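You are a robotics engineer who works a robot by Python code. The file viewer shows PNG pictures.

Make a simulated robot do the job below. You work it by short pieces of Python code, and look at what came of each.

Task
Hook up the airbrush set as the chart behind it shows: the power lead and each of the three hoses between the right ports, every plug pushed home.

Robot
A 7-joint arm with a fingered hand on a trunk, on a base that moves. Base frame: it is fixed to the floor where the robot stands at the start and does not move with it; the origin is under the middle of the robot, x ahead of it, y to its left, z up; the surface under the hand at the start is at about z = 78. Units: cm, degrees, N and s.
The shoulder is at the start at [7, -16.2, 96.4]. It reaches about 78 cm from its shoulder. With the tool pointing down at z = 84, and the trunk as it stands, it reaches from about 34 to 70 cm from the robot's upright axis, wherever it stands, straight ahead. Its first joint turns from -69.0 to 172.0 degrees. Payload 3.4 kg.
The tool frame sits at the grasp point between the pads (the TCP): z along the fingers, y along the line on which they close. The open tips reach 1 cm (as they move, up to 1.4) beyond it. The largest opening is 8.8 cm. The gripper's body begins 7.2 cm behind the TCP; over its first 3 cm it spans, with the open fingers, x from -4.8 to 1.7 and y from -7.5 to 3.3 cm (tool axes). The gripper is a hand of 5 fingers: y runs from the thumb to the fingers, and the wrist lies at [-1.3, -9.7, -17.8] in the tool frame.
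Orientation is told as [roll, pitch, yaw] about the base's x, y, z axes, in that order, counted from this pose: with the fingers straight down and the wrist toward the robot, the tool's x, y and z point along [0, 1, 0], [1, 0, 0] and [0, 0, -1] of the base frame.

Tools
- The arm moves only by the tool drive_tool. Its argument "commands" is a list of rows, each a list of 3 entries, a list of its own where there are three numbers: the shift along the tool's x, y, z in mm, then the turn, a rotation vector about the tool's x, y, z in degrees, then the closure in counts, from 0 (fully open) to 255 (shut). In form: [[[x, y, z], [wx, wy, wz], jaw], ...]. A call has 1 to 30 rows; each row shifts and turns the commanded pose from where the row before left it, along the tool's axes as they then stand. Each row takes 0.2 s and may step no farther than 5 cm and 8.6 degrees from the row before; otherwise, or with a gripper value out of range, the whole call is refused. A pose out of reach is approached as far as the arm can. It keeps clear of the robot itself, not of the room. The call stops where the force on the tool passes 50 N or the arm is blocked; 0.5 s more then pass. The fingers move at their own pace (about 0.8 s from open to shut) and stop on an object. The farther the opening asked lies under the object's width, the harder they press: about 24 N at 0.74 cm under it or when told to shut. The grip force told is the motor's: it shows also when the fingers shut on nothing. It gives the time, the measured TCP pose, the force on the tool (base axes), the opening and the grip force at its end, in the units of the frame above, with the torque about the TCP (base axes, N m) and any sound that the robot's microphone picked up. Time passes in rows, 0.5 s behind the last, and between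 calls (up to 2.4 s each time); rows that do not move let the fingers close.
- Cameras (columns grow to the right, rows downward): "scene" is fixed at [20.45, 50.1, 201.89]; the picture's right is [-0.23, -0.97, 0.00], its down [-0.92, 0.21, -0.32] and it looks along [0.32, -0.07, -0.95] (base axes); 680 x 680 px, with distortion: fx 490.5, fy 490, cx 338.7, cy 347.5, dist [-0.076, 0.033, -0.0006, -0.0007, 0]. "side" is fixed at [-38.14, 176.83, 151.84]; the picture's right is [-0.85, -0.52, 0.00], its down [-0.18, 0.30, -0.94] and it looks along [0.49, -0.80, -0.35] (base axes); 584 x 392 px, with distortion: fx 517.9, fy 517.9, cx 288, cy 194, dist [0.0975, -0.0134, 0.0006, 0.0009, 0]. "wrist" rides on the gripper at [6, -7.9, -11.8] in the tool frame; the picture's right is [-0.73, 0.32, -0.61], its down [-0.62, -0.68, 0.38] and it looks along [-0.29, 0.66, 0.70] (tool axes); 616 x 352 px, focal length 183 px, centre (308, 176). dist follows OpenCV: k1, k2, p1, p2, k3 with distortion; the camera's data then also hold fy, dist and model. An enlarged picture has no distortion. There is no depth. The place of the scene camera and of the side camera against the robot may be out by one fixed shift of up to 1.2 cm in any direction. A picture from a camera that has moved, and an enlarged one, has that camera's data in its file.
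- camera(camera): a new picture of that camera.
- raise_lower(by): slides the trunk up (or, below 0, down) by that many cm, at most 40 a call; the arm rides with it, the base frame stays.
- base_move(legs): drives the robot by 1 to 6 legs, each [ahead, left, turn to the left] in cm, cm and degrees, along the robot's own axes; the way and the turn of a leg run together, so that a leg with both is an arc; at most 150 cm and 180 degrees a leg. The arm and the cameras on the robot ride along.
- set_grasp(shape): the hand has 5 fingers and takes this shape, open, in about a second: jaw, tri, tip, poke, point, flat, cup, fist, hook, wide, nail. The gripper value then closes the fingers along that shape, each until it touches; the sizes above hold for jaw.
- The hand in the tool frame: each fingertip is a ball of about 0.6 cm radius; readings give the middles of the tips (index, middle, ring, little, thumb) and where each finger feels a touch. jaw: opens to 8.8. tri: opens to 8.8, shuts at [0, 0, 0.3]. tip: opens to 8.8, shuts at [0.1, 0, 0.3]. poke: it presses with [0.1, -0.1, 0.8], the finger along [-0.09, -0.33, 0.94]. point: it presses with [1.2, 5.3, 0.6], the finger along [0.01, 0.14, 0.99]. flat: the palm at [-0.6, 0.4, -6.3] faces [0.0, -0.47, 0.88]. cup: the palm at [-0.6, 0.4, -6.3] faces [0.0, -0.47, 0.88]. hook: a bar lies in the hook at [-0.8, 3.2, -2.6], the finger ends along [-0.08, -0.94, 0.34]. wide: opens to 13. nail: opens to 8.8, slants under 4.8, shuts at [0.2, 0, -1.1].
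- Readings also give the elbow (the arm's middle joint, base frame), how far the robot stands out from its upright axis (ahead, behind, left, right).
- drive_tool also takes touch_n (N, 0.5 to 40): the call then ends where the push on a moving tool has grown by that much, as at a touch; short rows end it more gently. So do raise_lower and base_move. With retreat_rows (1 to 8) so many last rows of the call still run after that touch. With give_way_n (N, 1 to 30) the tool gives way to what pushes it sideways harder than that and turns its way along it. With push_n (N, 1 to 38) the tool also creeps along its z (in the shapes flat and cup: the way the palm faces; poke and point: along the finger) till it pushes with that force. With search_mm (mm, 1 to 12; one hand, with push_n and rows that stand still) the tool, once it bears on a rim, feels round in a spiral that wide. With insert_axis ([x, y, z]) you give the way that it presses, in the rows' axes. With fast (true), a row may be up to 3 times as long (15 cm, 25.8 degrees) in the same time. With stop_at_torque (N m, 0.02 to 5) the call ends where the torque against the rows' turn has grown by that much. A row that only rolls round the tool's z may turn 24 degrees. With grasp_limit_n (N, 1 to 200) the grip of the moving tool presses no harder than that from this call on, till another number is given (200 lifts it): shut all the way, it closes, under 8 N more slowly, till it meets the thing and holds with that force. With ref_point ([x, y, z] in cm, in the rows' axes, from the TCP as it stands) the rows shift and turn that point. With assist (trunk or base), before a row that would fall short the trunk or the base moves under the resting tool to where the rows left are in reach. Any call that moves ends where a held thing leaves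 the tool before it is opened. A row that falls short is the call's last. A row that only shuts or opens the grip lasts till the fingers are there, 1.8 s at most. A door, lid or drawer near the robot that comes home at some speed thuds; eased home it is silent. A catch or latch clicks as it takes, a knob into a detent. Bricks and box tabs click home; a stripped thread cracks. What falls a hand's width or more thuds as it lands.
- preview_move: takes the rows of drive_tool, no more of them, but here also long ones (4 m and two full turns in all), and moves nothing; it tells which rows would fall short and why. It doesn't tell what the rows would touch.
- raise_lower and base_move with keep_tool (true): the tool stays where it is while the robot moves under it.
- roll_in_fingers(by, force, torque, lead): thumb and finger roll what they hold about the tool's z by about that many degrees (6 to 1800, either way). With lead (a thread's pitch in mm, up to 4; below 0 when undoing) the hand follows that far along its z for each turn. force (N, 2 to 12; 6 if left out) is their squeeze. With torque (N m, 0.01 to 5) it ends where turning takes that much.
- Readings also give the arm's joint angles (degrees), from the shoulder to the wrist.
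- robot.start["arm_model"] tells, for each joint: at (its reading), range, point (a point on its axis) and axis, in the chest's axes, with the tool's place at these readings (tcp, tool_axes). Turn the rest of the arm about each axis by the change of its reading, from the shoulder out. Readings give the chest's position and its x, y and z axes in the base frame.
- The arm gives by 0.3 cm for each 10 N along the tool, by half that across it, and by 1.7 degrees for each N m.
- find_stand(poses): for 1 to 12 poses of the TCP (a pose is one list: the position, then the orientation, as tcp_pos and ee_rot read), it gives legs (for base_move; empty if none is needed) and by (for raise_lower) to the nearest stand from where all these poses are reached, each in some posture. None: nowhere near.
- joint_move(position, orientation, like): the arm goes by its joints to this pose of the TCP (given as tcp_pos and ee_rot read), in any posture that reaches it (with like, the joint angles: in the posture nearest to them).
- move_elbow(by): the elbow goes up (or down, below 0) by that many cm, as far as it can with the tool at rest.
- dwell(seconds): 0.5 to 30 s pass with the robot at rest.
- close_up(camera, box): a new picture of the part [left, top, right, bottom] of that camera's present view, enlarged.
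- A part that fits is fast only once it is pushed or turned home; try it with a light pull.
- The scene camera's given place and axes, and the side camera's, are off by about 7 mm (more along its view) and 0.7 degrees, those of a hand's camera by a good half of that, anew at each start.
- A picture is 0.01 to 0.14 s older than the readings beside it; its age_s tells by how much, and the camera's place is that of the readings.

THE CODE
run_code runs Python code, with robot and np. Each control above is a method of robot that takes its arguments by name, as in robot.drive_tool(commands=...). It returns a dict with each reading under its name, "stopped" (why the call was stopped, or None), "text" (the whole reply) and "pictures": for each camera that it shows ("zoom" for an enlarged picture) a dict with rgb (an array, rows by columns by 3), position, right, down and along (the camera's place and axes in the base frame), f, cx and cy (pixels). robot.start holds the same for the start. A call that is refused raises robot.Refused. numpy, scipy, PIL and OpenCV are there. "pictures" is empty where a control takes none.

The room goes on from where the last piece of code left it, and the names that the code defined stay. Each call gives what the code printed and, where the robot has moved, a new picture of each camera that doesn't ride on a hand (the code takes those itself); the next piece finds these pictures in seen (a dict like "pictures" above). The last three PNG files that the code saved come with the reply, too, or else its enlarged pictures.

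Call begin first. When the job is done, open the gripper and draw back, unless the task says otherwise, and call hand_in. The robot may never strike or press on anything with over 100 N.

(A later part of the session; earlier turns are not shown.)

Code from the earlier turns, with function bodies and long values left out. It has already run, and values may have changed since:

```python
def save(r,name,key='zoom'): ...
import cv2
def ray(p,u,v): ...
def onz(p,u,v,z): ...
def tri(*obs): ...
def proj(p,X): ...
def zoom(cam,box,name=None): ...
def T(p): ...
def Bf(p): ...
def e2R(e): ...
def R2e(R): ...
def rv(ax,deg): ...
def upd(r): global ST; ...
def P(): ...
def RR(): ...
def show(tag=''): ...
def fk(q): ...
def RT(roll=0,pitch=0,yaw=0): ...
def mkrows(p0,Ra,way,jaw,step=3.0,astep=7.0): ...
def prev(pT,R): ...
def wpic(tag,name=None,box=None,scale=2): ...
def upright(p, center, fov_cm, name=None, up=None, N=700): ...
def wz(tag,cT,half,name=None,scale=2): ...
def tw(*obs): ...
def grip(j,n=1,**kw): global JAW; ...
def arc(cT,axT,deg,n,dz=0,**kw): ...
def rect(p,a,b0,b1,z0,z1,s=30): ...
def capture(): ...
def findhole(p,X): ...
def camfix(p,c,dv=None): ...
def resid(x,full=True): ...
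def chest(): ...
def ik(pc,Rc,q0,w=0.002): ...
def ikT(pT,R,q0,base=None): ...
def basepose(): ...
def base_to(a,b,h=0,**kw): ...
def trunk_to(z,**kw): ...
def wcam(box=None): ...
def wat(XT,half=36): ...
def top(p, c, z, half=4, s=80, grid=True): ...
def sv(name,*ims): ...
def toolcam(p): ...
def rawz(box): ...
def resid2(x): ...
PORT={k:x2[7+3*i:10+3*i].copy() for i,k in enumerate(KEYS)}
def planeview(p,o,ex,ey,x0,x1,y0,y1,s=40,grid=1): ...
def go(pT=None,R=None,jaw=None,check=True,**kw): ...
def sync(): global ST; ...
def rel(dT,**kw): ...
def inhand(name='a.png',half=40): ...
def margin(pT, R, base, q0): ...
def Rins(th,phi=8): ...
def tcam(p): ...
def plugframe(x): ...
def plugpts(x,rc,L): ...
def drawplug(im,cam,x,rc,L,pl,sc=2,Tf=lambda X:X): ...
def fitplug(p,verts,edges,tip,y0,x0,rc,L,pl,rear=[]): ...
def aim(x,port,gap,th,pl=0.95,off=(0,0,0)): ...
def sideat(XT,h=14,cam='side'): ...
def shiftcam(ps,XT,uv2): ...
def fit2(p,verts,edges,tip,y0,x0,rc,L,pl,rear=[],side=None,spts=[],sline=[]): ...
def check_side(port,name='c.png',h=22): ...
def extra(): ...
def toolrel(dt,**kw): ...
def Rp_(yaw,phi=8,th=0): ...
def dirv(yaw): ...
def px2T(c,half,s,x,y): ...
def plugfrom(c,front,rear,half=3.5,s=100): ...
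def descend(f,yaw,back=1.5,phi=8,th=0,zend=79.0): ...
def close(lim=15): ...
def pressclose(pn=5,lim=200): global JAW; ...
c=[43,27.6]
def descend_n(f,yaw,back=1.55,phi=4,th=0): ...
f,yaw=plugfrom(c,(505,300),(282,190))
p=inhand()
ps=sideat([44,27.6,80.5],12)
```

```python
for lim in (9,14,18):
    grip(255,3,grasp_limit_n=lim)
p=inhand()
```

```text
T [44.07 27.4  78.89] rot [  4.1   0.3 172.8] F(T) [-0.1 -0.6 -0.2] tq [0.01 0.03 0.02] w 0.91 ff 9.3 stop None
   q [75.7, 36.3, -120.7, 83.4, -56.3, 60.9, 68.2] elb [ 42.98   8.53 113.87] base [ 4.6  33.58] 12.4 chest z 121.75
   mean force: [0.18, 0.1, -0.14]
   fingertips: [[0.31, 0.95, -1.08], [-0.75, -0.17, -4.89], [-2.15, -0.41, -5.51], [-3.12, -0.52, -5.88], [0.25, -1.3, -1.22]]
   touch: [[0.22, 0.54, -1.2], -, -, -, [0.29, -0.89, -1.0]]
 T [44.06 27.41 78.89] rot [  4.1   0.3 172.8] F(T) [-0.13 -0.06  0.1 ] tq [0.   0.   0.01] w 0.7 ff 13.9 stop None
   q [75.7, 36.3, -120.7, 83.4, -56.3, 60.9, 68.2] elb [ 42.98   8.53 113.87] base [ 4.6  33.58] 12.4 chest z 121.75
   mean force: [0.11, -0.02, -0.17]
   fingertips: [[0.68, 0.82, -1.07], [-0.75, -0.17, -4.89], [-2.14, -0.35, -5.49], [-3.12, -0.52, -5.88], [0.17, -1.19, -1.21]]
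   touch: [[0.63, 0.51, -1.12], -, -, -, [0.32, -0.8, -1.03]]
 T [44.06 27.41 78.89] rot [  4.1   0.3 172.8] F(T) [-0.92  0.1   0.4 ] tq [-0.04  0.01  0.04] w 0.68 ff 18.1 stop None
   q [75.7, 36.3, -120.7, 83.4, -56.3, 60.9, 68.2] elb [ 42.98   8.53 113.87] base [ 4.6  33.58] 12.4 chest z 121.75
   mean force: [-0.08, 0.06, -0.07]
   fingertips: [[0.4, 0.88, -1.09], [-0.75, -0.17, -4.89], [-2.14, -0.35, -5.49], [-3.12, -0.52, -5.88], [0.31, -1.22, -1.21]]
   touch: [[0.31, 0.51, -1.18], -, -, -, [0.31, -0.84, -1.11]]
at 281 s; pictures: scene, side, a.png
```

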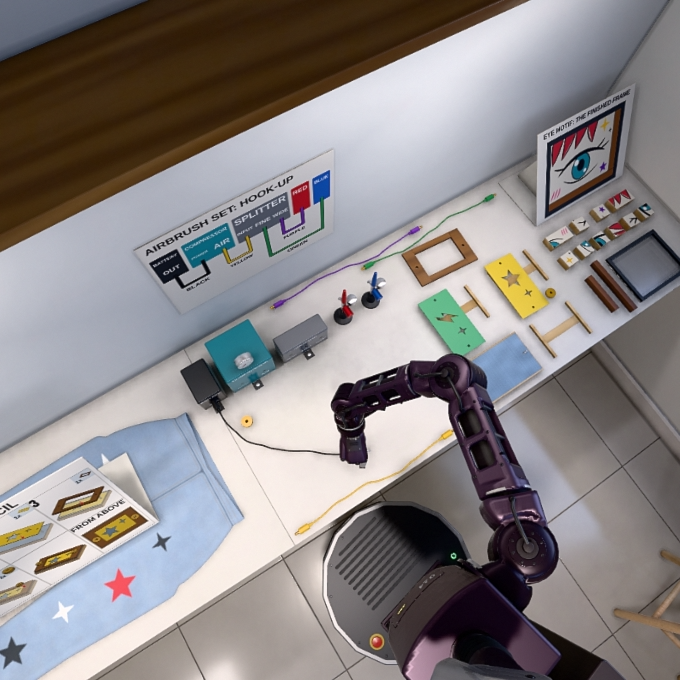

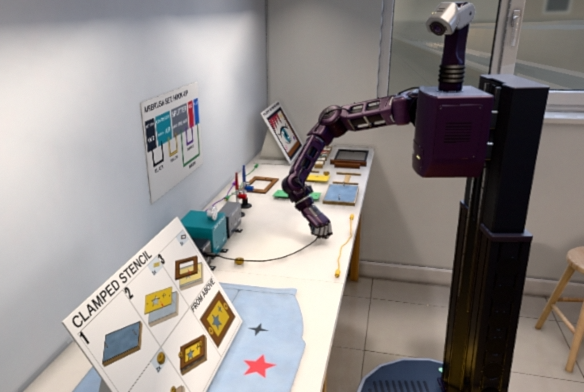

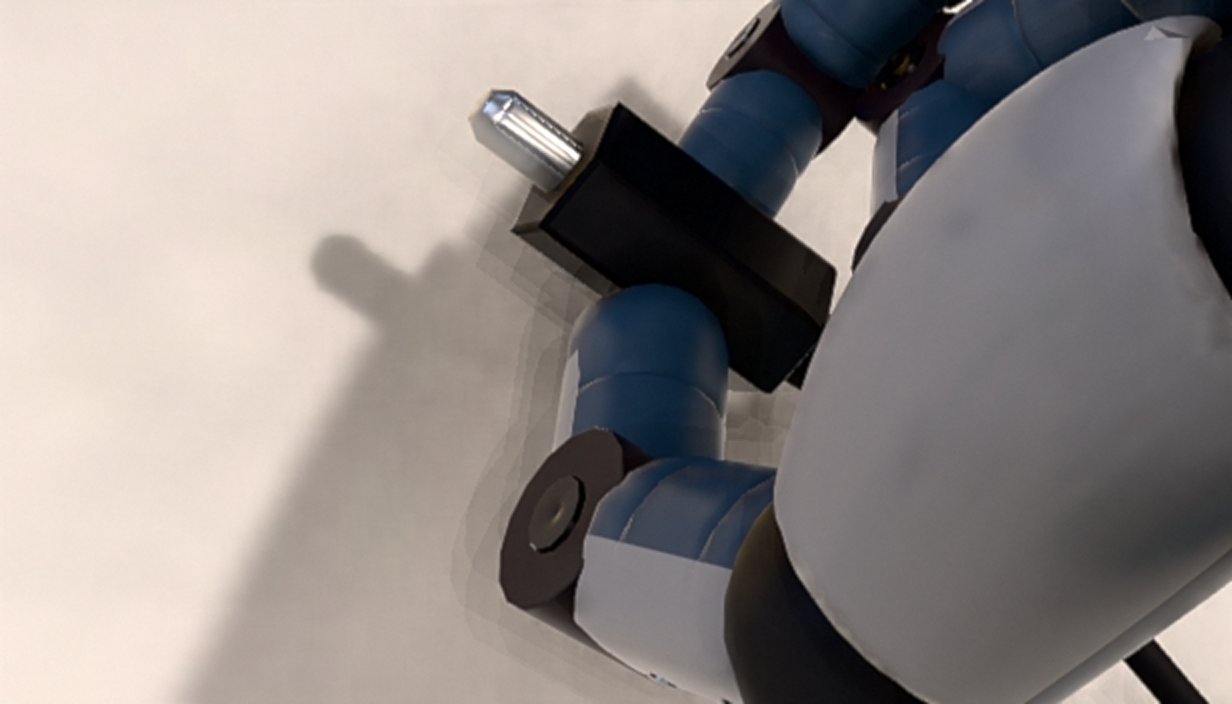

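```python
grip(255,1,grasp_limit_n=14)
go([47,28,82.5],Rp_(165,4,5),step=1,astep=4)
go([54,30,84],Rp_(205,4,15),step=1.2,astep=4)
base_to(8,46,12,keep_tool=True)
go([60,36,84.5],Rp_(245,4,25),step=1.2,astep=4)
go([65,42.5,83.5],Rp_(270,4,28),step=1.2,astep=4);extra()
p=inhand()
```

```text
T [44.06 27.41 78.89] rot [  4.1   0.3 172.8] F(T) [ 0.85  0.02 -0.9 ] tq [-0.01 -0.03  0.  ] w 0.61 ff 14.2 stop None
   q [75.7, 36.3, -120.7, 83.4, -56.3, 60.9, 68.2] elb [ 42.98   8.53 113.87] base [ 4.6  33.58] 12.4 chest z 121.75
   mean force: [-0.33, 0.05, -0.16]
   fingertips: [[0.53, 0.82, -1.05], [-0.75, -0.17, -4.89], [-2.14, -0.35, -5.49], [-3.12, -0.52, -5.88], [0.15, -1.21, -1.15]]
   touch: [[0.4, 0.42, -1.02], -, -, -, [0.22, -0.82, -1.09]]
 T [46.98 28.08 82.55] rot [   3.9    5.  -176. ] F(T) [ 0.88 -0.2   0.7 ] tq [-0.04  0.   -0.01] w 0.6 ff 14.3 stop None
   q [82.1, 33.4, -121.0, 84.1, -60.1, 67.4, 65.7] elb [ 44.17  10.39 116.53] base [ 4.6  33.58] 12.4 chest z 121.75
 T [54.06 30.1  83.97] rot [   4.    15.  -136.4] F(T) [ 0.6  -0.42 -0.4 ] tq [-0.   -0.01  0.04] w 0.61 ff 13.6 stop None
   q [86.3, 22.6, -123.8, 76.0, -72.5, 74.4, 36.9] elb [ 45.73  16.32 118.39] base [ 4.6  33.58] 12.4 chest z 121.79
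base T [54.08 29.96 83.97] rot [   3.9   15.1 -136.3] F(T) [-0.13 -0.06 -0.4 ] tq [-0.03 -0.02  0.01] w 0.67 ff 14.4 stop None
   q [90.3, 43.0, -130.5, 93.8, -81.1, 69.5, 35.2] elb [ 45.9   17.96 120.6 ] base [ 8.06 45.99] 12.3 chest z 122.34
 T [60.1  36.21 84.3 ] rot [  4.3  25.1 -96. ] F(T) [-0.22  0.29 -0.4 ] tq [ 0.03 -0.01 -0.01] w 0.67 ff 14.4 stop None
   q [90.4, 36.9, -128.4, 91.3, -94.1, 64.1, 5.8] elb [ 47.49  21.02 120.87] base [ 8.06 45.98] 12.3 chest z 122.34
 T [64.93 42.38 83.55] rot [  3.9  28.  -70.9] F(T) [-0.13 -0.38 -0.4 ] tq [ 0.01  0.02 -0.05] w 0.67 ff 14.0 stop None
   q [85.9, 27.3, -124.0, 74.5, -92.0, 61.0, -24.9] elb [ 48.69  26.07 119.02] base [ 8.06 45.98] 12.3 chest z 122.29
   fingertips: [[0.38, 0.81, -0.99], [-0.75, -0.17, -4.89], [-2.14, -0.35, -5.49], [-3.12, -0.52, -5.88], [0.32, -1.18, -1.05]]
   touch: [[0.4, 0.46, -1.07], -, -, -, [0.32, -0.77, -1.07]]
at 295 s; pictures: scene, side, a.png
```

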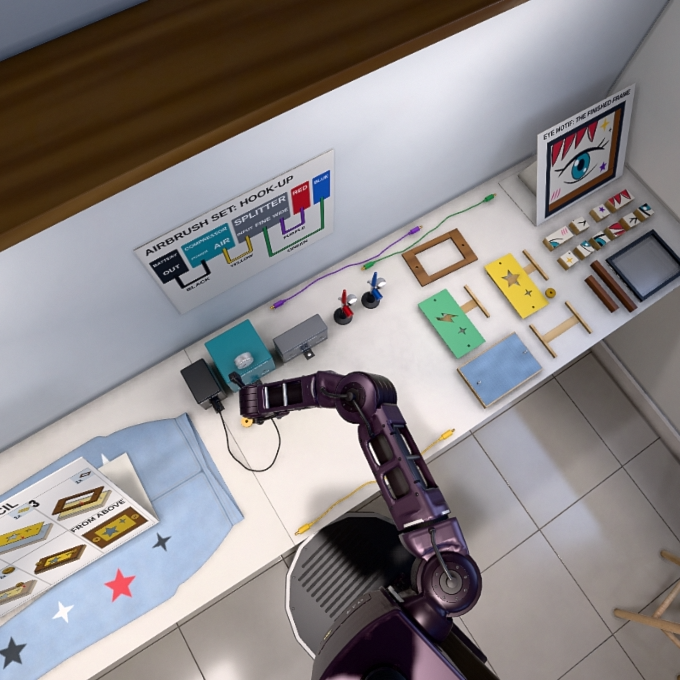

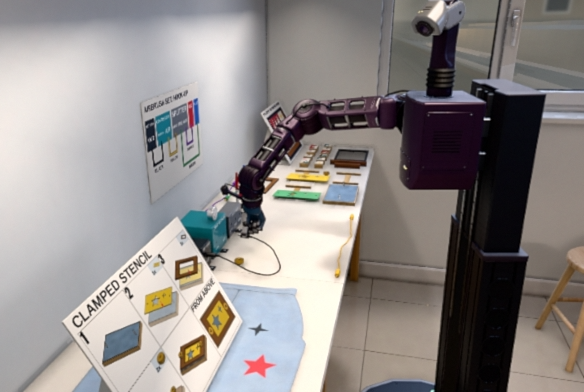

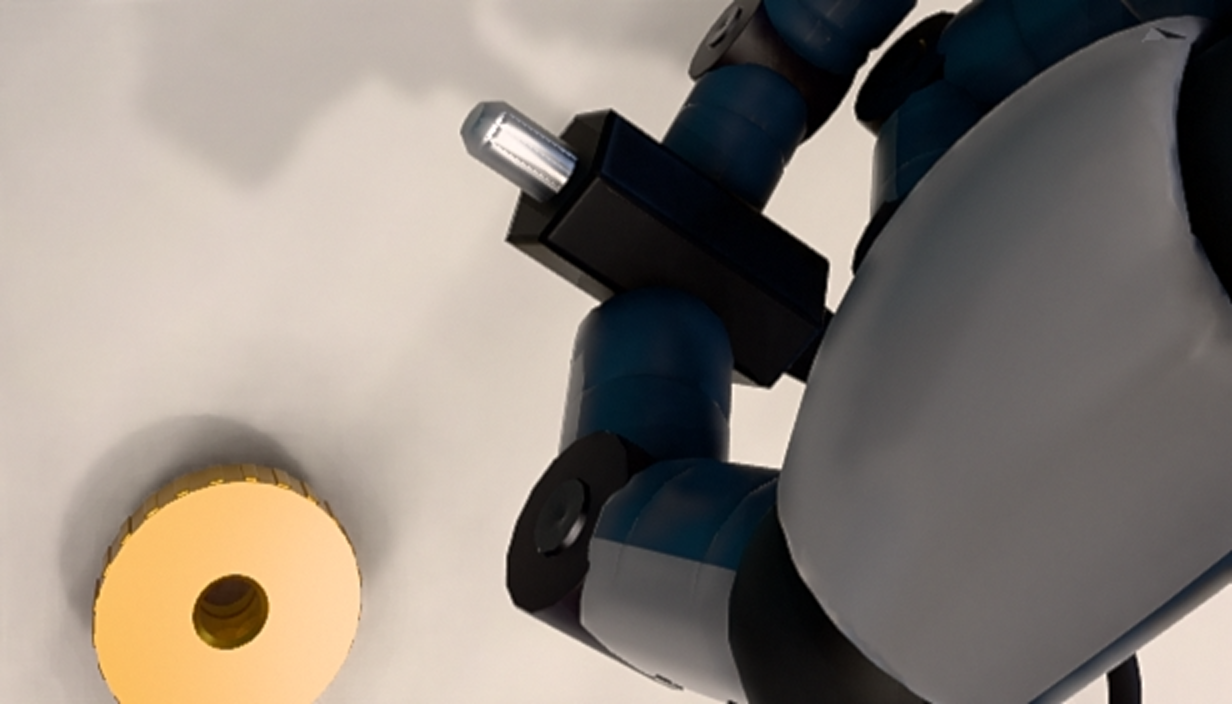

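```python
obs=dict(verts=[(578,114),(611,110),(599,175),(542,240),(505,240),(521,195)],edges=[(760,213),(590,294)],tip=(473,123),rear=[(831,262),(827,327),(769,390)])
sync()
XP=fit2(p,y0=-0.16,x0=[1.8,-0.1,-1,0,4],rc=0.72,L=2.65,pl=0.95,**obs)
PORT['POWER']=np.array([73.9,43.46,82.5])
pT,R=aim(XP,'POWER',2.0,28);print(pT)
go(pT,R,step=1,astep=3,touch_n=4);sync();extra()
p=inhand();ps=check_side('POWER')
```

```text
fit [ 1.71 -0.23 -1.08 -5.4  -0.93 74.29] cost 16.5 tip(T) [67.62 41.99 84.89] dir [0.99 0.04 0.12]
[69.21 43.89 81.54]
 T [69.01 44.06 81.66] rot [ -3.8  27.8 -77.4] F(T) [ 0.03 -0.22 -0.4 ] tq [-0.02 -0.05 -0.03] w 0.67 ff 13.8 stop None
   q [76.4, 13.6, -116.8, 37.2, -78.8, 70.0, -48.7] elb [ 48.1   33.36 114.01] base [ 8.06 45.98] 12.3 chest z 122.29
   fingertips: [[0.38, 0.81, -0.99], [-0.75, -0.17, -4.89], [-2.14, -0.35, -5.49], [-3.12, -0.52, -5.88], [0.23, -1.24, -1.18]]
   touch: [[0.39, 0.46, -1.06], -, -, -, [0.33, -0.82, -1.08]]
at 298 s; pictures: scene, side, b.png, a.png, c.png
```

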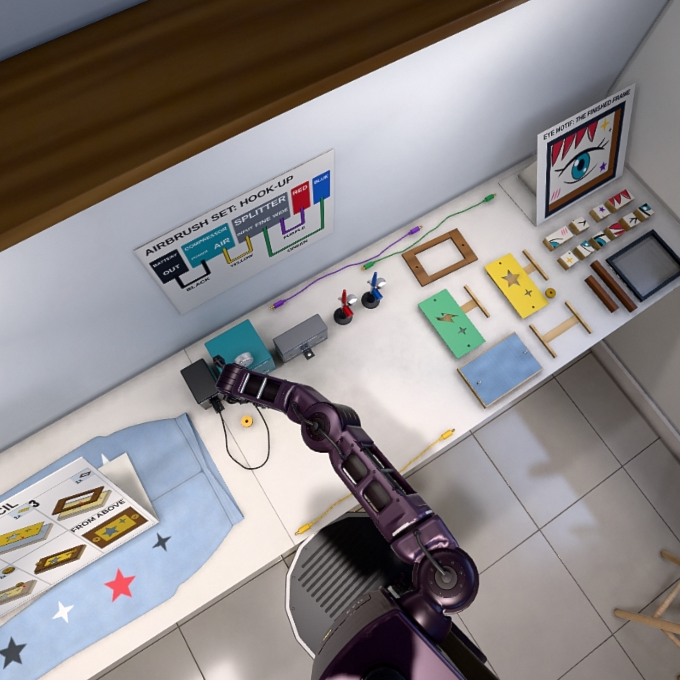

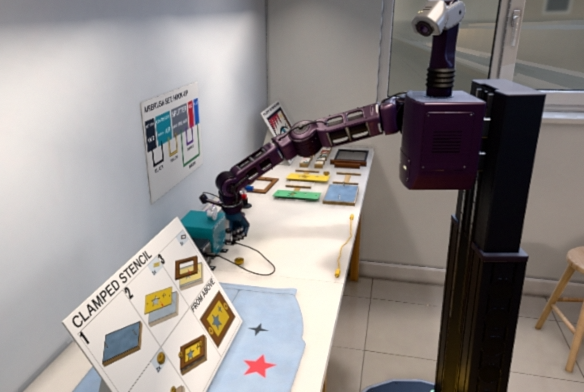

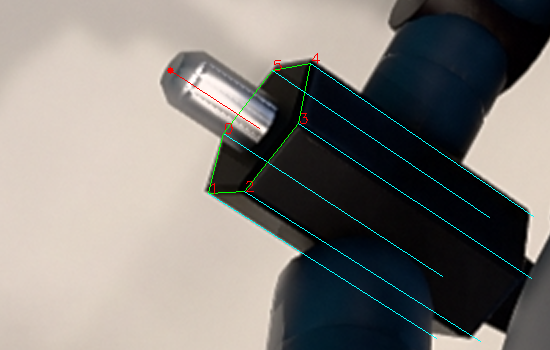

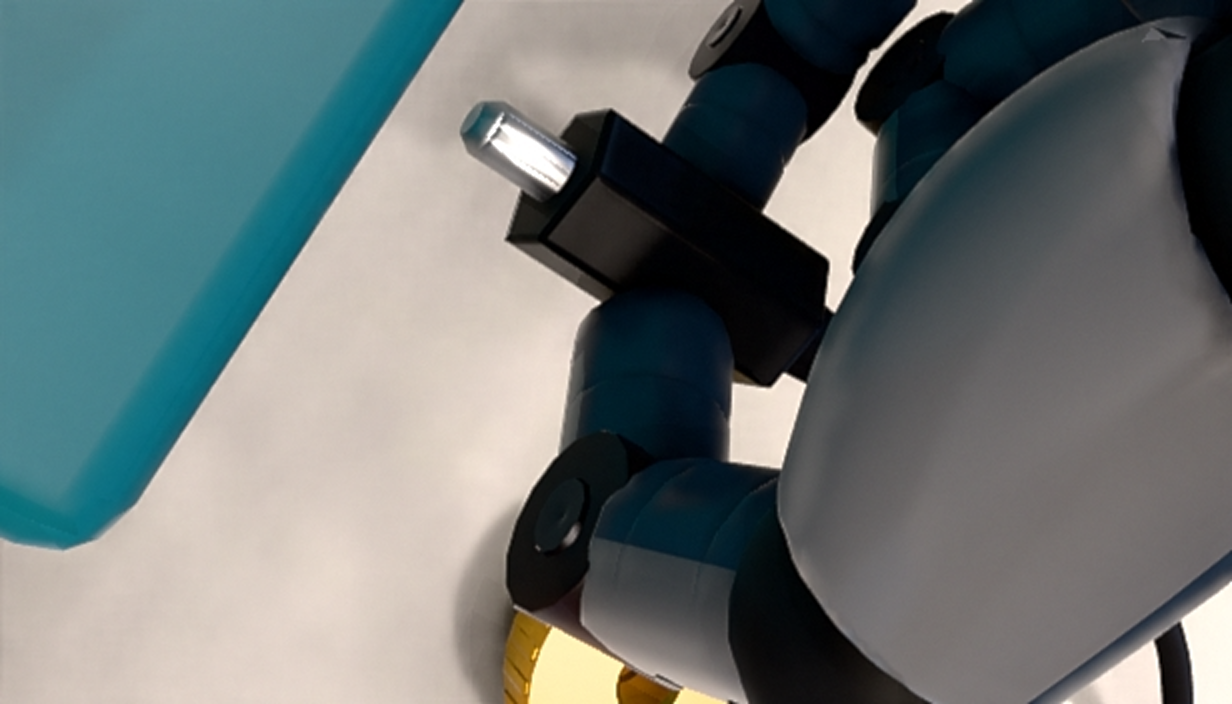

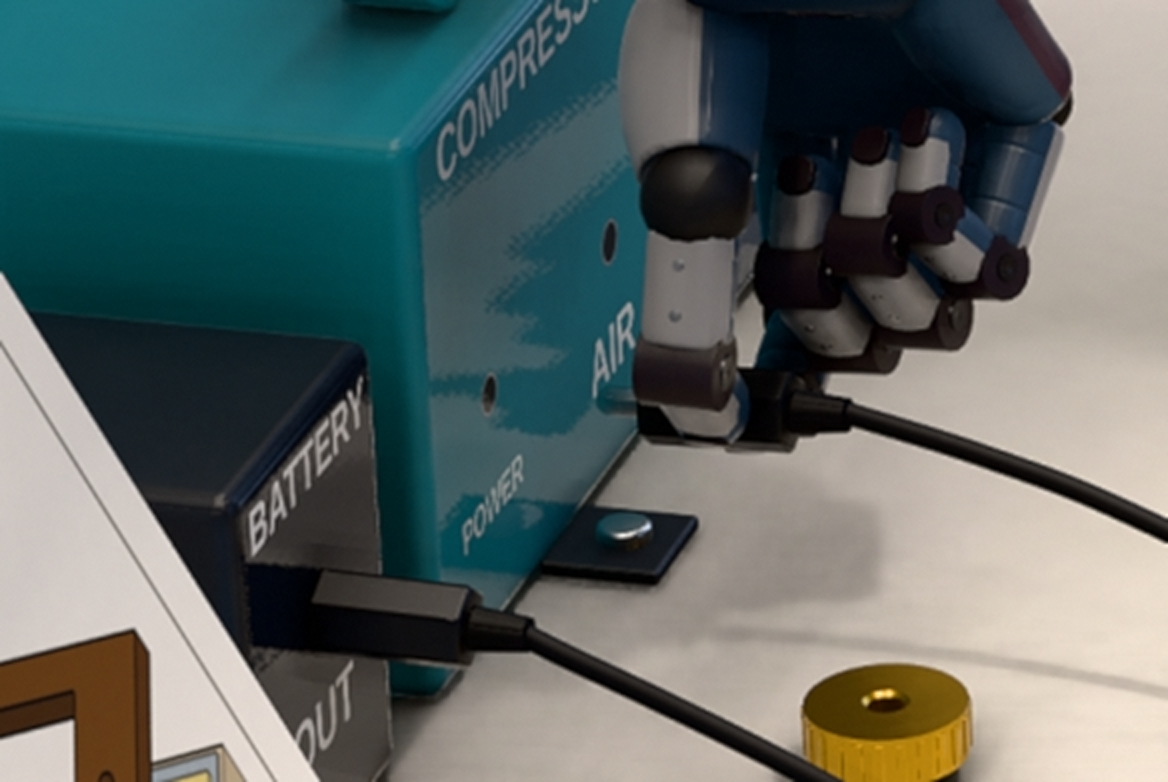

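```python
sc_=shiftcam(ps,PORT['POWER'],(489,394))
XP=fit2(p,y0=-0.16,x0=XP,rc=0.73,L=2.58,pl=0.95,side=sc_,sline=[(606,400),(846,414)],**obs)
pT,R=aim(XP,'POWER',0.5,28);print(pT)
go(pT,R,step=0.4,astep=2,touch_n=4);sync();show();extra()
p=inhand();ps=check_side('POWER')
```

```text
side shift cm [-0.   -0.05]
fit [ 1.73 -0.27 -1.14 -4.25  1.04 14.14] cost 15.7 tip(T) [71.83 43.57 82.67] dir [ 1.   -0.01 -0.04]
[70.72 43.88 81.4 ]
 T [70.56 43.94 81.24] rot [ -1.6  27.8 -75.9] F(T) [ 0.72 -0.36 -0.5 ] tq [-0.02  0.01  0.  ] w 0.61 ff 13.9 stop None
   q [74.2, 9.8, -116.0, 27.2, -78.6, 69.5, -54.3] elb [ 47.49  35.18 112.85] base [ 8.06 45.98] 12.3 chest z 122.17
 T [70.7  43.98 81.39] rot [ -1.57  27.82 -75.85] F(T) [ 0.72 -0.36 -0.5 ] tq [-0.02  0.01  0.  ] w 0.61 ff 13.9 stop None
   q [74.2, 9.8, -116.0, 27.2, -78.6, 69.5, -54.3] elb [ 47.49  35.18 112.85] base [ 8.06 45.98] 12.3 chest z 122.17
   fingertips: [[0.38, 0.81, -0.99], [-0.75, -0.17, -4.89], [-2.14, -0.35, -5.49], [-3.12, -0.52, -5.88], [0.33, -1.25, -1.04]]
   touch: [[0.4, 0.49, -1.07], -, -, -, [0.41, -0.82, -1.05]]
at 300 s; pictures: scene, side, b.png, a.png, c.png
```

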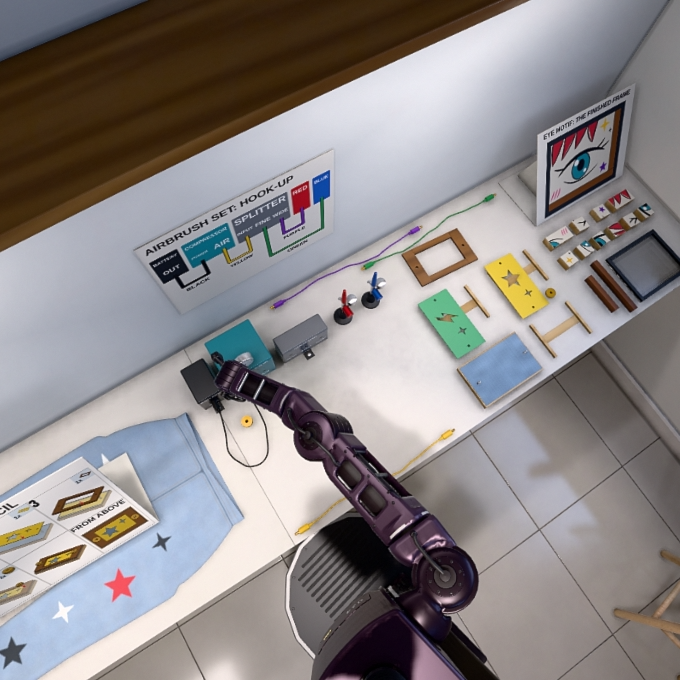

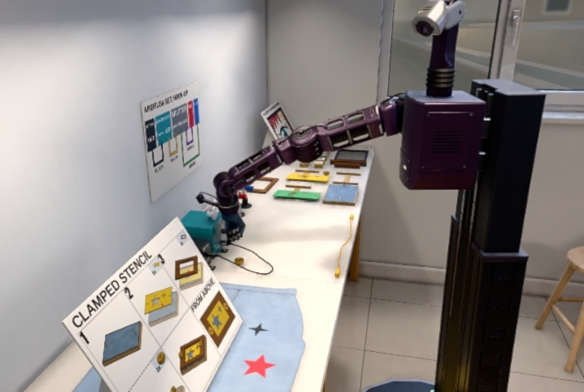

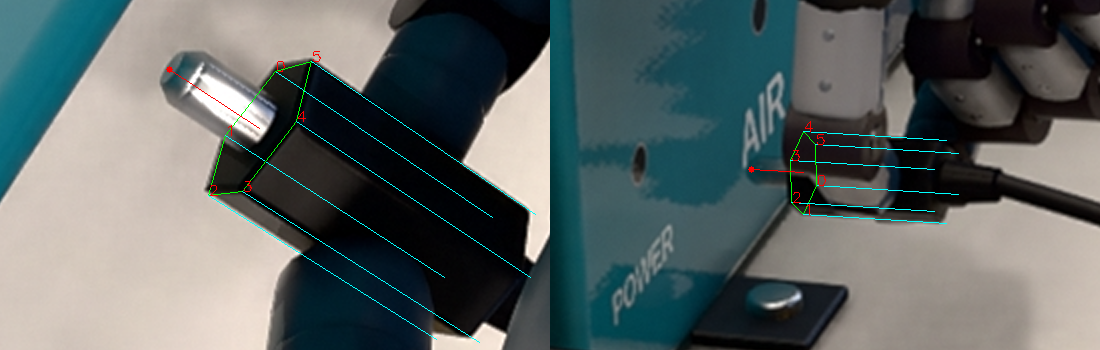

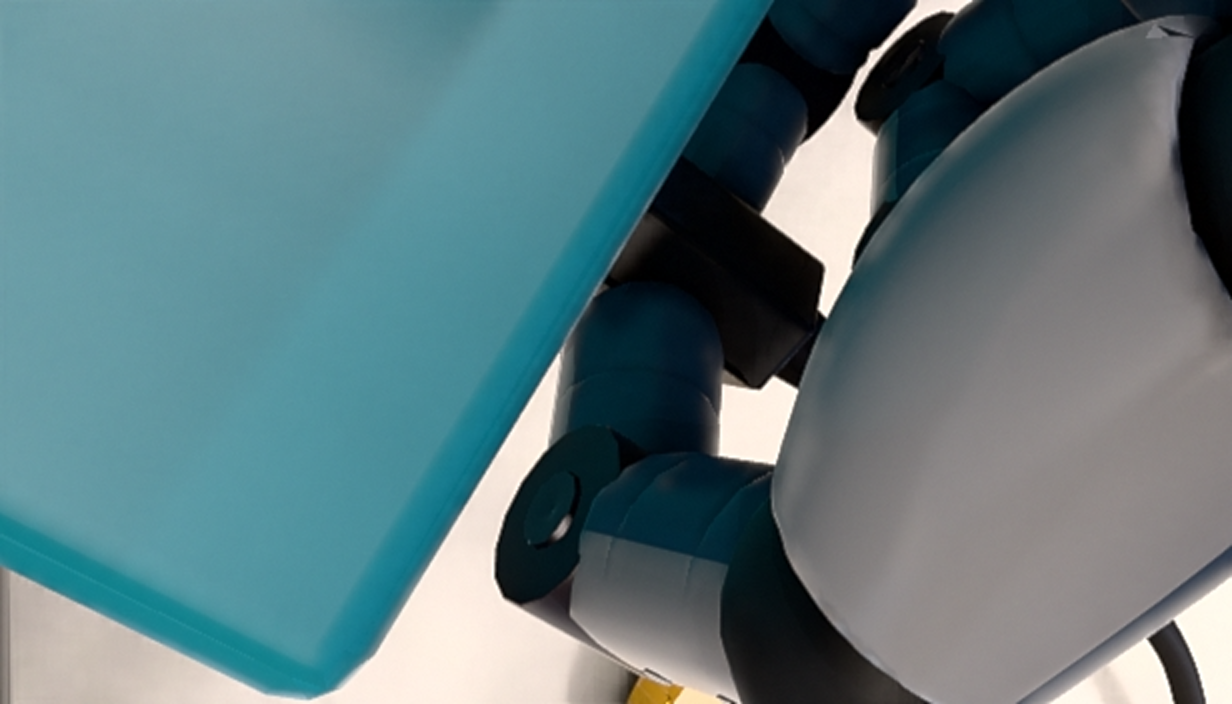

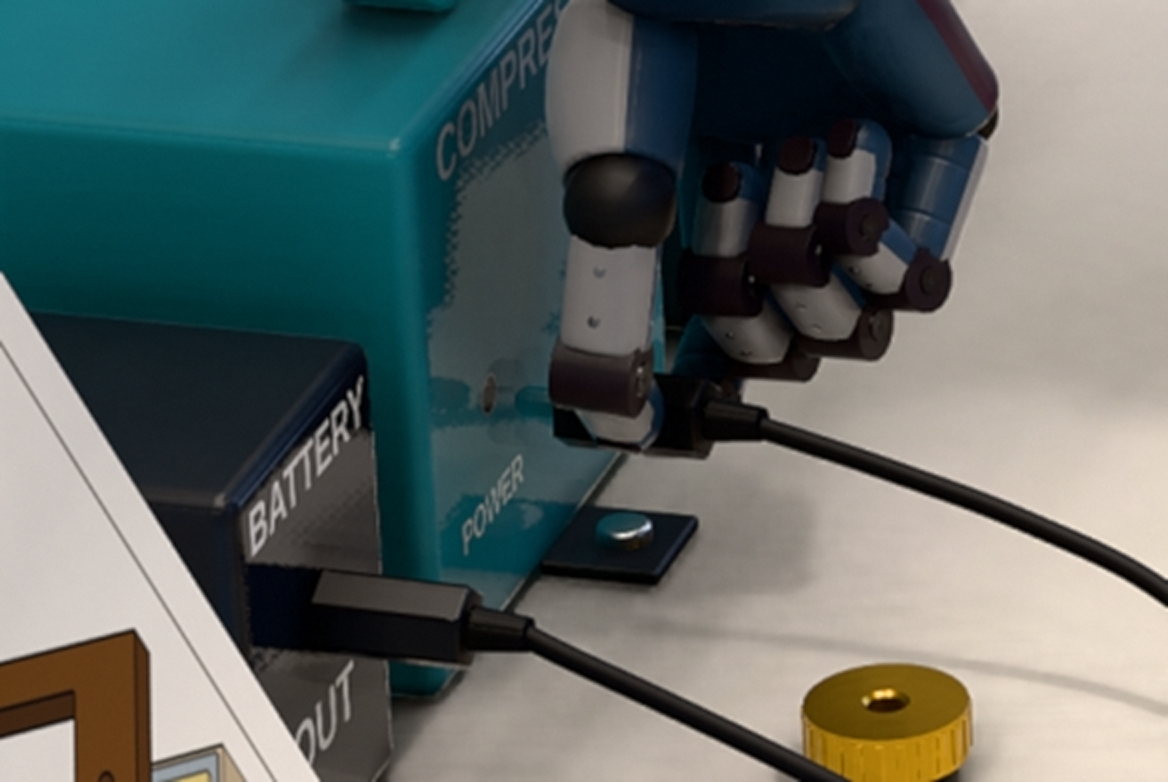

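```python
rel([-1.6,0,0],step=0.5)
cur=basepose();base_to(cur[0],cur[1],28,keep_tool=True)
sync();pT,R=aim(XP,'POWER',2.0,28);go(pT,R,step=0.4,astep=2,touch_n=4);sync();extra()
p=inhand();ps=check_side('POWER')
```

```text
T [69.07 43.75 81.29] rot [ -1.3  27.7 -75.8] F(T) [-0.07 -0.82 -0.4 ] tq [-0.02  0.02  0.  ] w 0.61 ff 14.2 stop None
   q [76.9, 15.2, -117.9, 41.6, -81.0, 67.2, -45.4] elb [ 48.35  32.28 114.09] base [ 8.06 45.98] 12.3 chest z 122.16
base T [69.07 43.78 81.31] rot [ -1.2  28.2 -75.7] F(T) [ 0.38 -0.13  0.  ] tq [ 0.02  0.05 -0.01] w 0.61 ff 14.0 stop None
   q [80.3, 41.6, -120.3, 64.2, -84.9, 61.7, -33.9] elb [ 52.23  29.74 116.83] base [ 7.91 46.33] 28.0 chest z 122.16
 T [69.14 43.83 81.38] rot [ -1.2  28.2 -75.7] F(T) [-0.01 -0.63  0.8 ] tq [-0.01 -0.01 -0.02] w 0.61 ff 14.4 stop None
   q [80.5, 41.7, -120.3, 64.5, -85.0, 61.8, -33.7] elb [ 52.09  29.91 116.98] base [ 7.91 46.33] 27.9 chest z 122.16
   fingertips: [[0.38, 0.81, -0.99], [-0.75, -0.17, -4.89], [-2.14, -0.35, -5.49], [-3.12, -0.52, -5.88], [0.24, -1.22, -1.08]]
   touch: [[0.36, 0.48, -1.05], -, -, -, [0.33, -0.78, -1.11]]
at 304 s; pictures: scene, side, a.png, c.png
```

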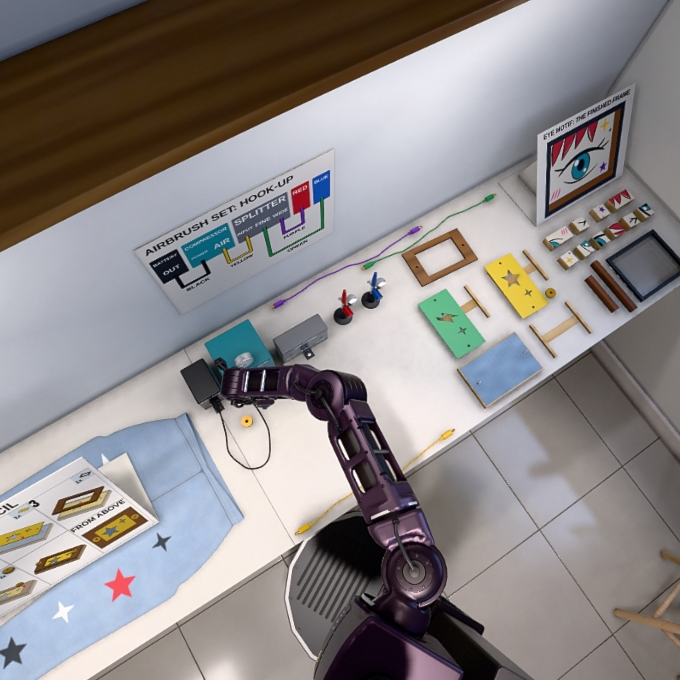

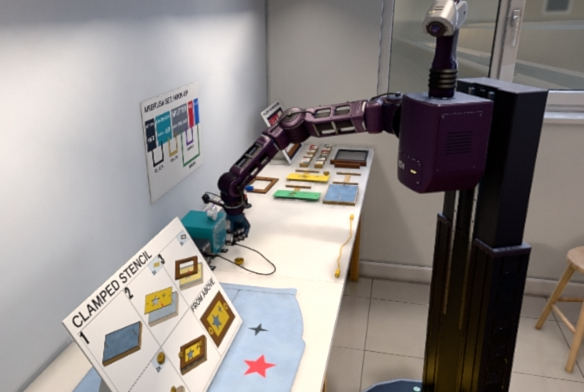

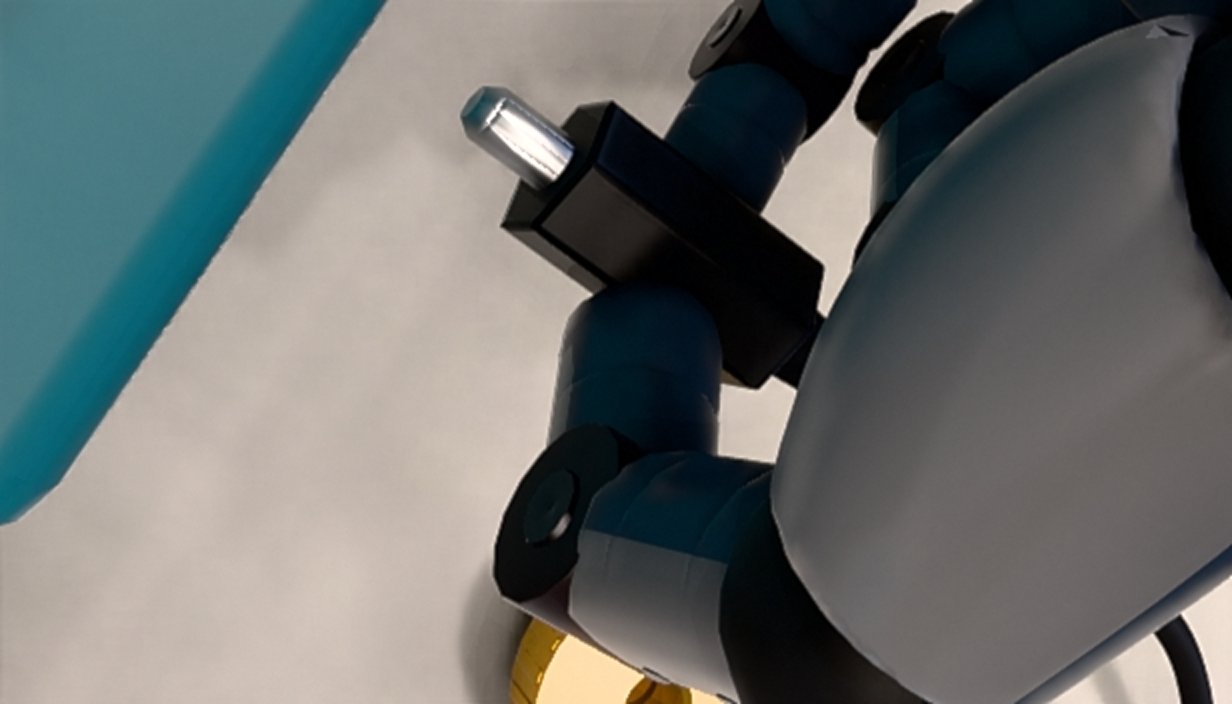

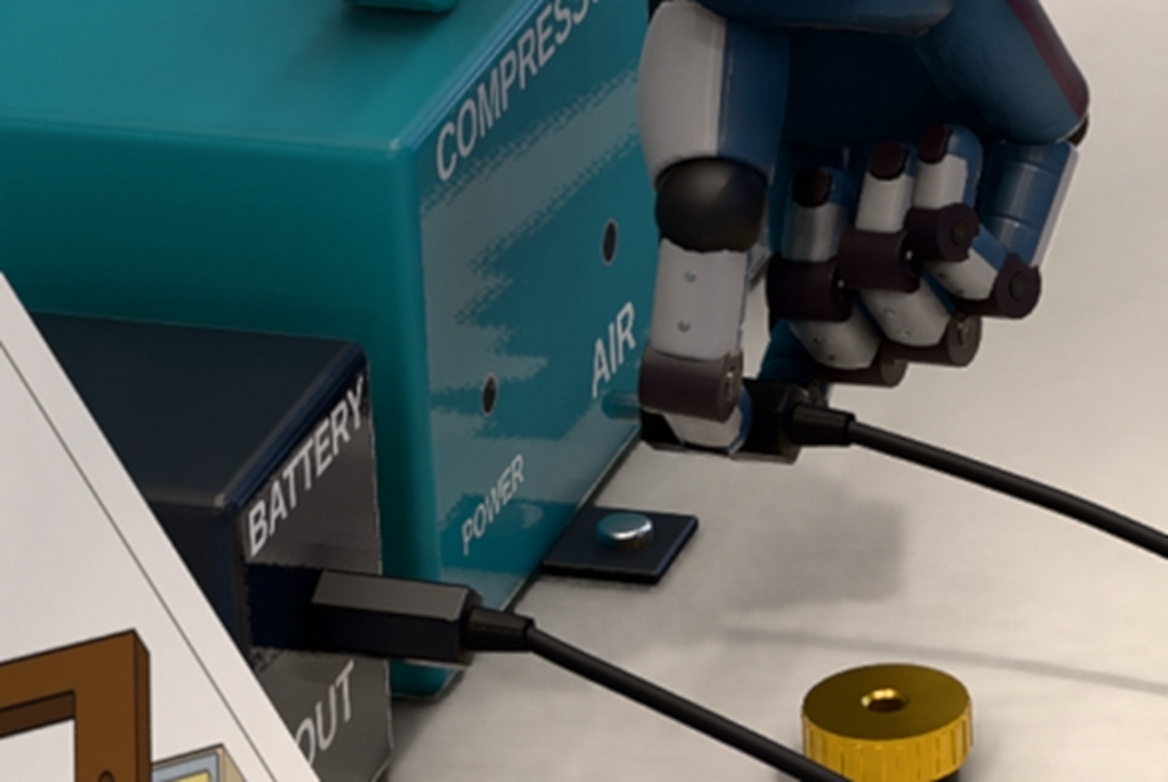

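```python
obs=dict(verts=[(581,105),(613,101),(596,166),(536,227),(501,226),(521,181)],edges=[(758,212),(585,288)],tip=(474,108),rear=[(825,264),(819,330),(759,391)])
XP=fit2(p,y0=-0.16,x0=XP,rc=0.73,L=2.58,pl=0.95,side=shiftcam(ps,PORT['POWER'],(489,394)),sline=[(608,404),(850,428)],**obs)
pT,R=aim(XP,'POWER',0.5,28);print(pT)
go(pT,R,step=0.4,astep=2,touch_n=4);a0=T(P())[0]
ps0=check_side('POWER','b.png')
rel([1.35,0,0],step=0.1,touch_n=6,hold=2);extra();print('adv',T(P())[0]-a0)
p=inhand();ps=check_side('POWER')
```

```text
side shift cm [-0.   -0.05]
fit [ 1.82 -0.24 -1.21 -1.48  0.63 12.46] cost 14.9 tip(T) [71.93 43.31 82.47] dir [ 1.   -0.04 -0.02]
[70.64 43.87 81.32]
 T [70.59 43.99 81.38] rot [ -0.3  27.6 -72.9] F(T) [ 0.28 -0.41  0.4 ] tq [-0.04 -0.01  0.02] w 0.59 ff 13.7 stop None
   q [79.5, 39.6, -119.6, 58.9, -84.3, 62.2, -39.1] elb [ 51.96  30.75 116.39] base [ 7.91 46.33] 27.9 chest z 122.16
 T [71.62 43.89 81.25] rot [ -0.2  27.6 -72.9] F(T) [-3.65 -1.07 -1.  ] tq [ 0.01 -0.06 -0.02] w 0.59 ff 13.7 stop stopped in row 14: the force on the tool changed by as much as was asked; the commanded pose now lies on the row's line, as far along as the tool got
   q [78.3, 37.9, -118.5, 53.8, -82.9, 62.9, -42.6] elb [ 51.86  31.89 115.63] base [ 7.91 46.33] 27.9 chest z 122.16
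   fingertips: [[0.38, 0.81, -0.99], [-0.75, -0.17, -4.89], [-2.14, -0.35, -5.49], [-3.12, -0.52, -5.88], [0.08, -1.17, -1.08]]
   touch: [[0.36, 0.45, -1.05], -, -, -, [0.26, -0.71, -1.05]]
   stopped in row 14: the force on the tool changed by as much as was asked; the commanded pose now lies on the row's line, as far along as the tool got
adv 1.0363657999696017
at 309 s; pictures: scene, side, b.png, a.png, c.png
```

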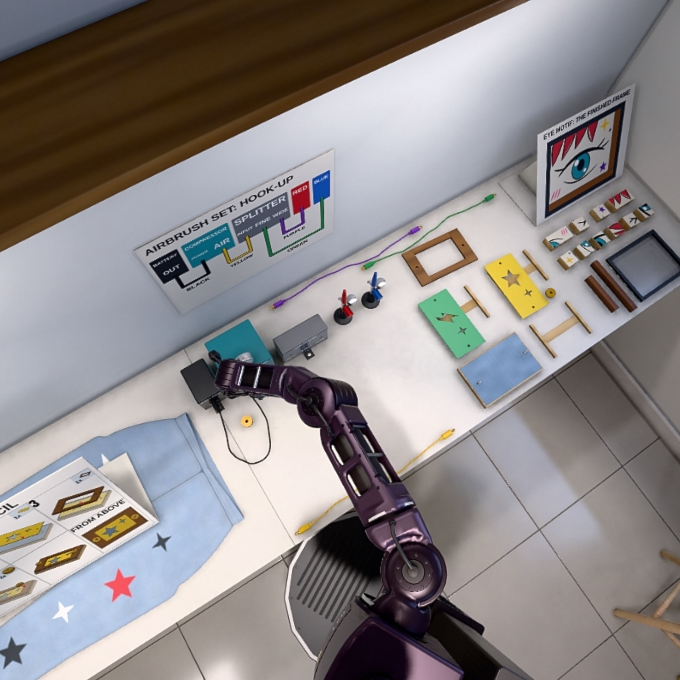

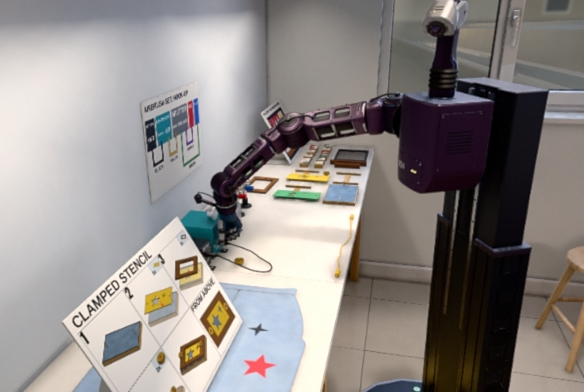

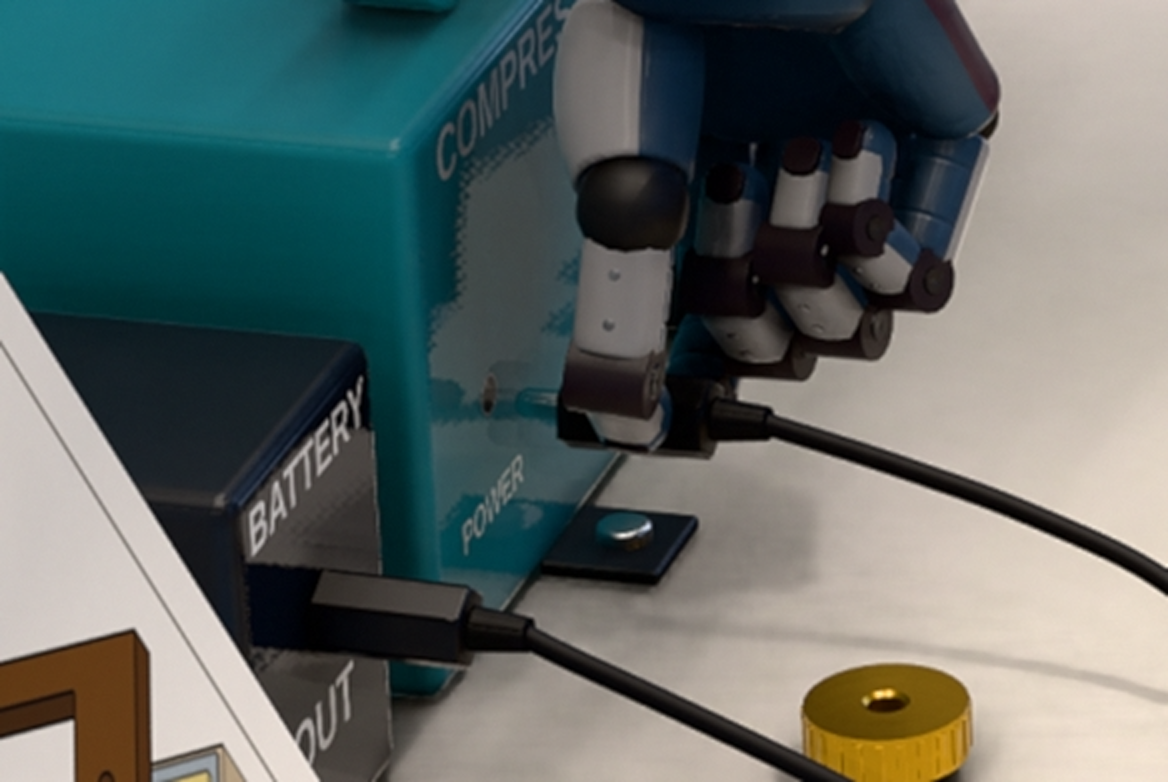

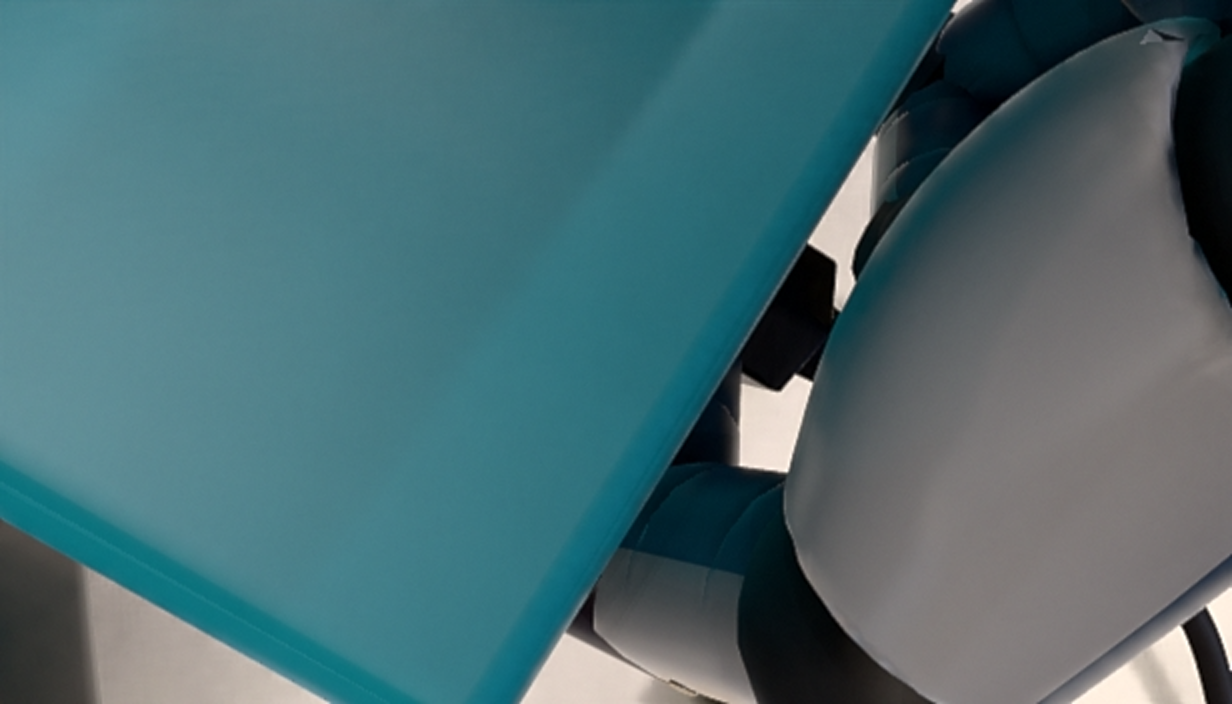

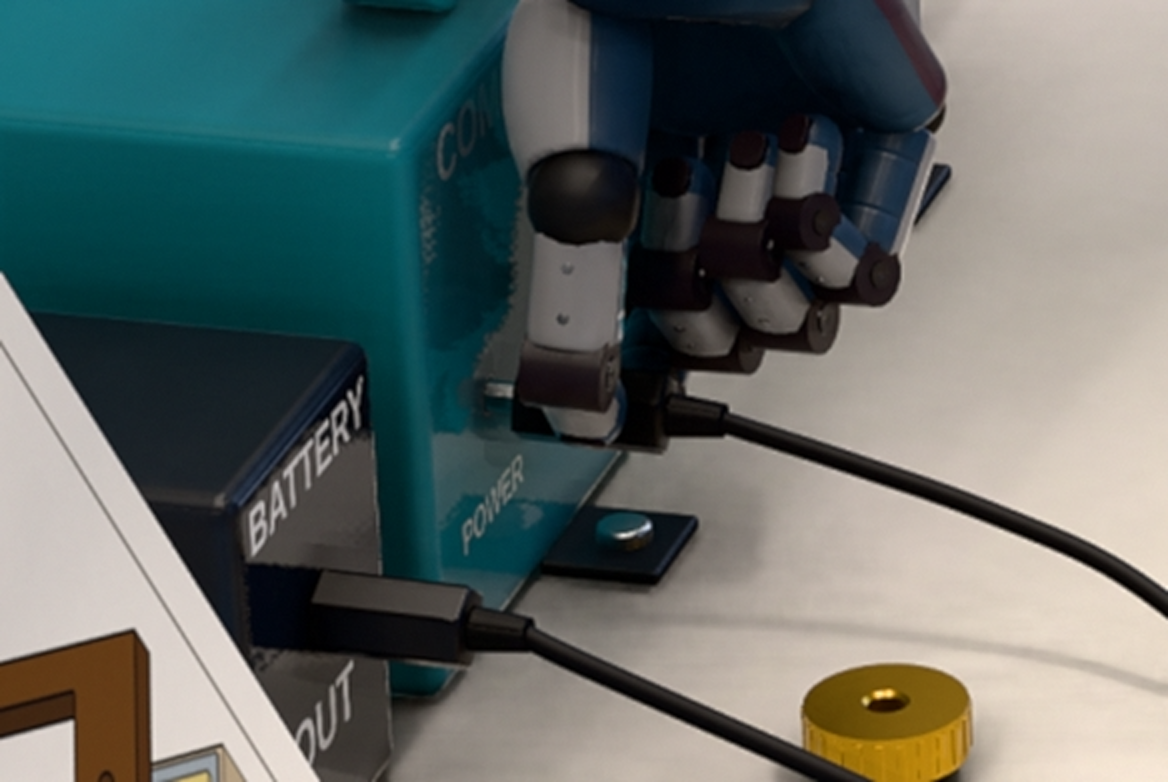

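```python
def tilt(deg,n=7,**kw):
    r=upd(robot.drive_tool(commands=[[[0,0,0],[0,deg/n,0],255]]*n+[[[0,0,0],[0,0,0],255]]*2,ref_point=[0.3,-0.16,-1.1],**kw));show();extra()
tilt(7,touch_n=8)
ps0=check_side('POWER','b.png')
rel([1.1,0,0],step=0.1,touch_n=12,hold=3,grasp_limit_n=18);extra();print('adv',T(P())[0]-a0)
p=inhand();ps=check_side('POWER')
```

```text
T [71.64 44.   81.27] rot [  6.5  27.7 -72.7] F(T) [-3.76  0.45 -0.8 ] tq [-0.03 -0.02  0.01] w 0.6 ff 13.6 stop None
   q [80.3, 40.3, -121.3, 62.4, -90.1, 57.9, -29.7] elb [ 51.93  30.39 116.46] base [ 7.91 46.33] 27.9 chest z 122.16
   mean force: [-2.6, -0.93, -0.88]
   fingertips: [[0.38, 0.81, -0.99], [-0.75, -0.17, -4.89], [-2.14, -0.35, -5.49], [-3.12, -0.52, -5.88], [0.25, -1.2, -1.1]]
   touch: [[0.39, 0.49, -1.12], -, -, -, [0.29, -0.83, -1.02]]
 T [72.43 43.94 81.36] rot [  6.5  27.6 -72.7] F(T) [-11.61  -0.23  -0.7 ] tq [-0.01 -0.11 -0.06] w 0.62 ff 17.6 stop None
   q [79.3, 39.0, -120.4, 58.3, -88.5, 58.3, -32.9] elb [ 51.82  31.04 116.07] base [ 7.91 46.33] 27.9 chest z 122.25
   mean force: [-10.84, -3.51, -0.23]
   fingertips: [[0.32, 0.82, -1.02], [-0.75, -0.17, -4.89], [-2.14, -0.35, -5.49], [-3.12, -0.52, -5.88], [0.05, -1.12, -1.16]]
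   touch: [[0.33, 0.5, -1.08], -, -, -, [0.1, -0.78, -1.11]]
   heard: snap
adv 1.8464308595508072
at 314 s; pictures: scene, side, b.png, a.png, c.png
```

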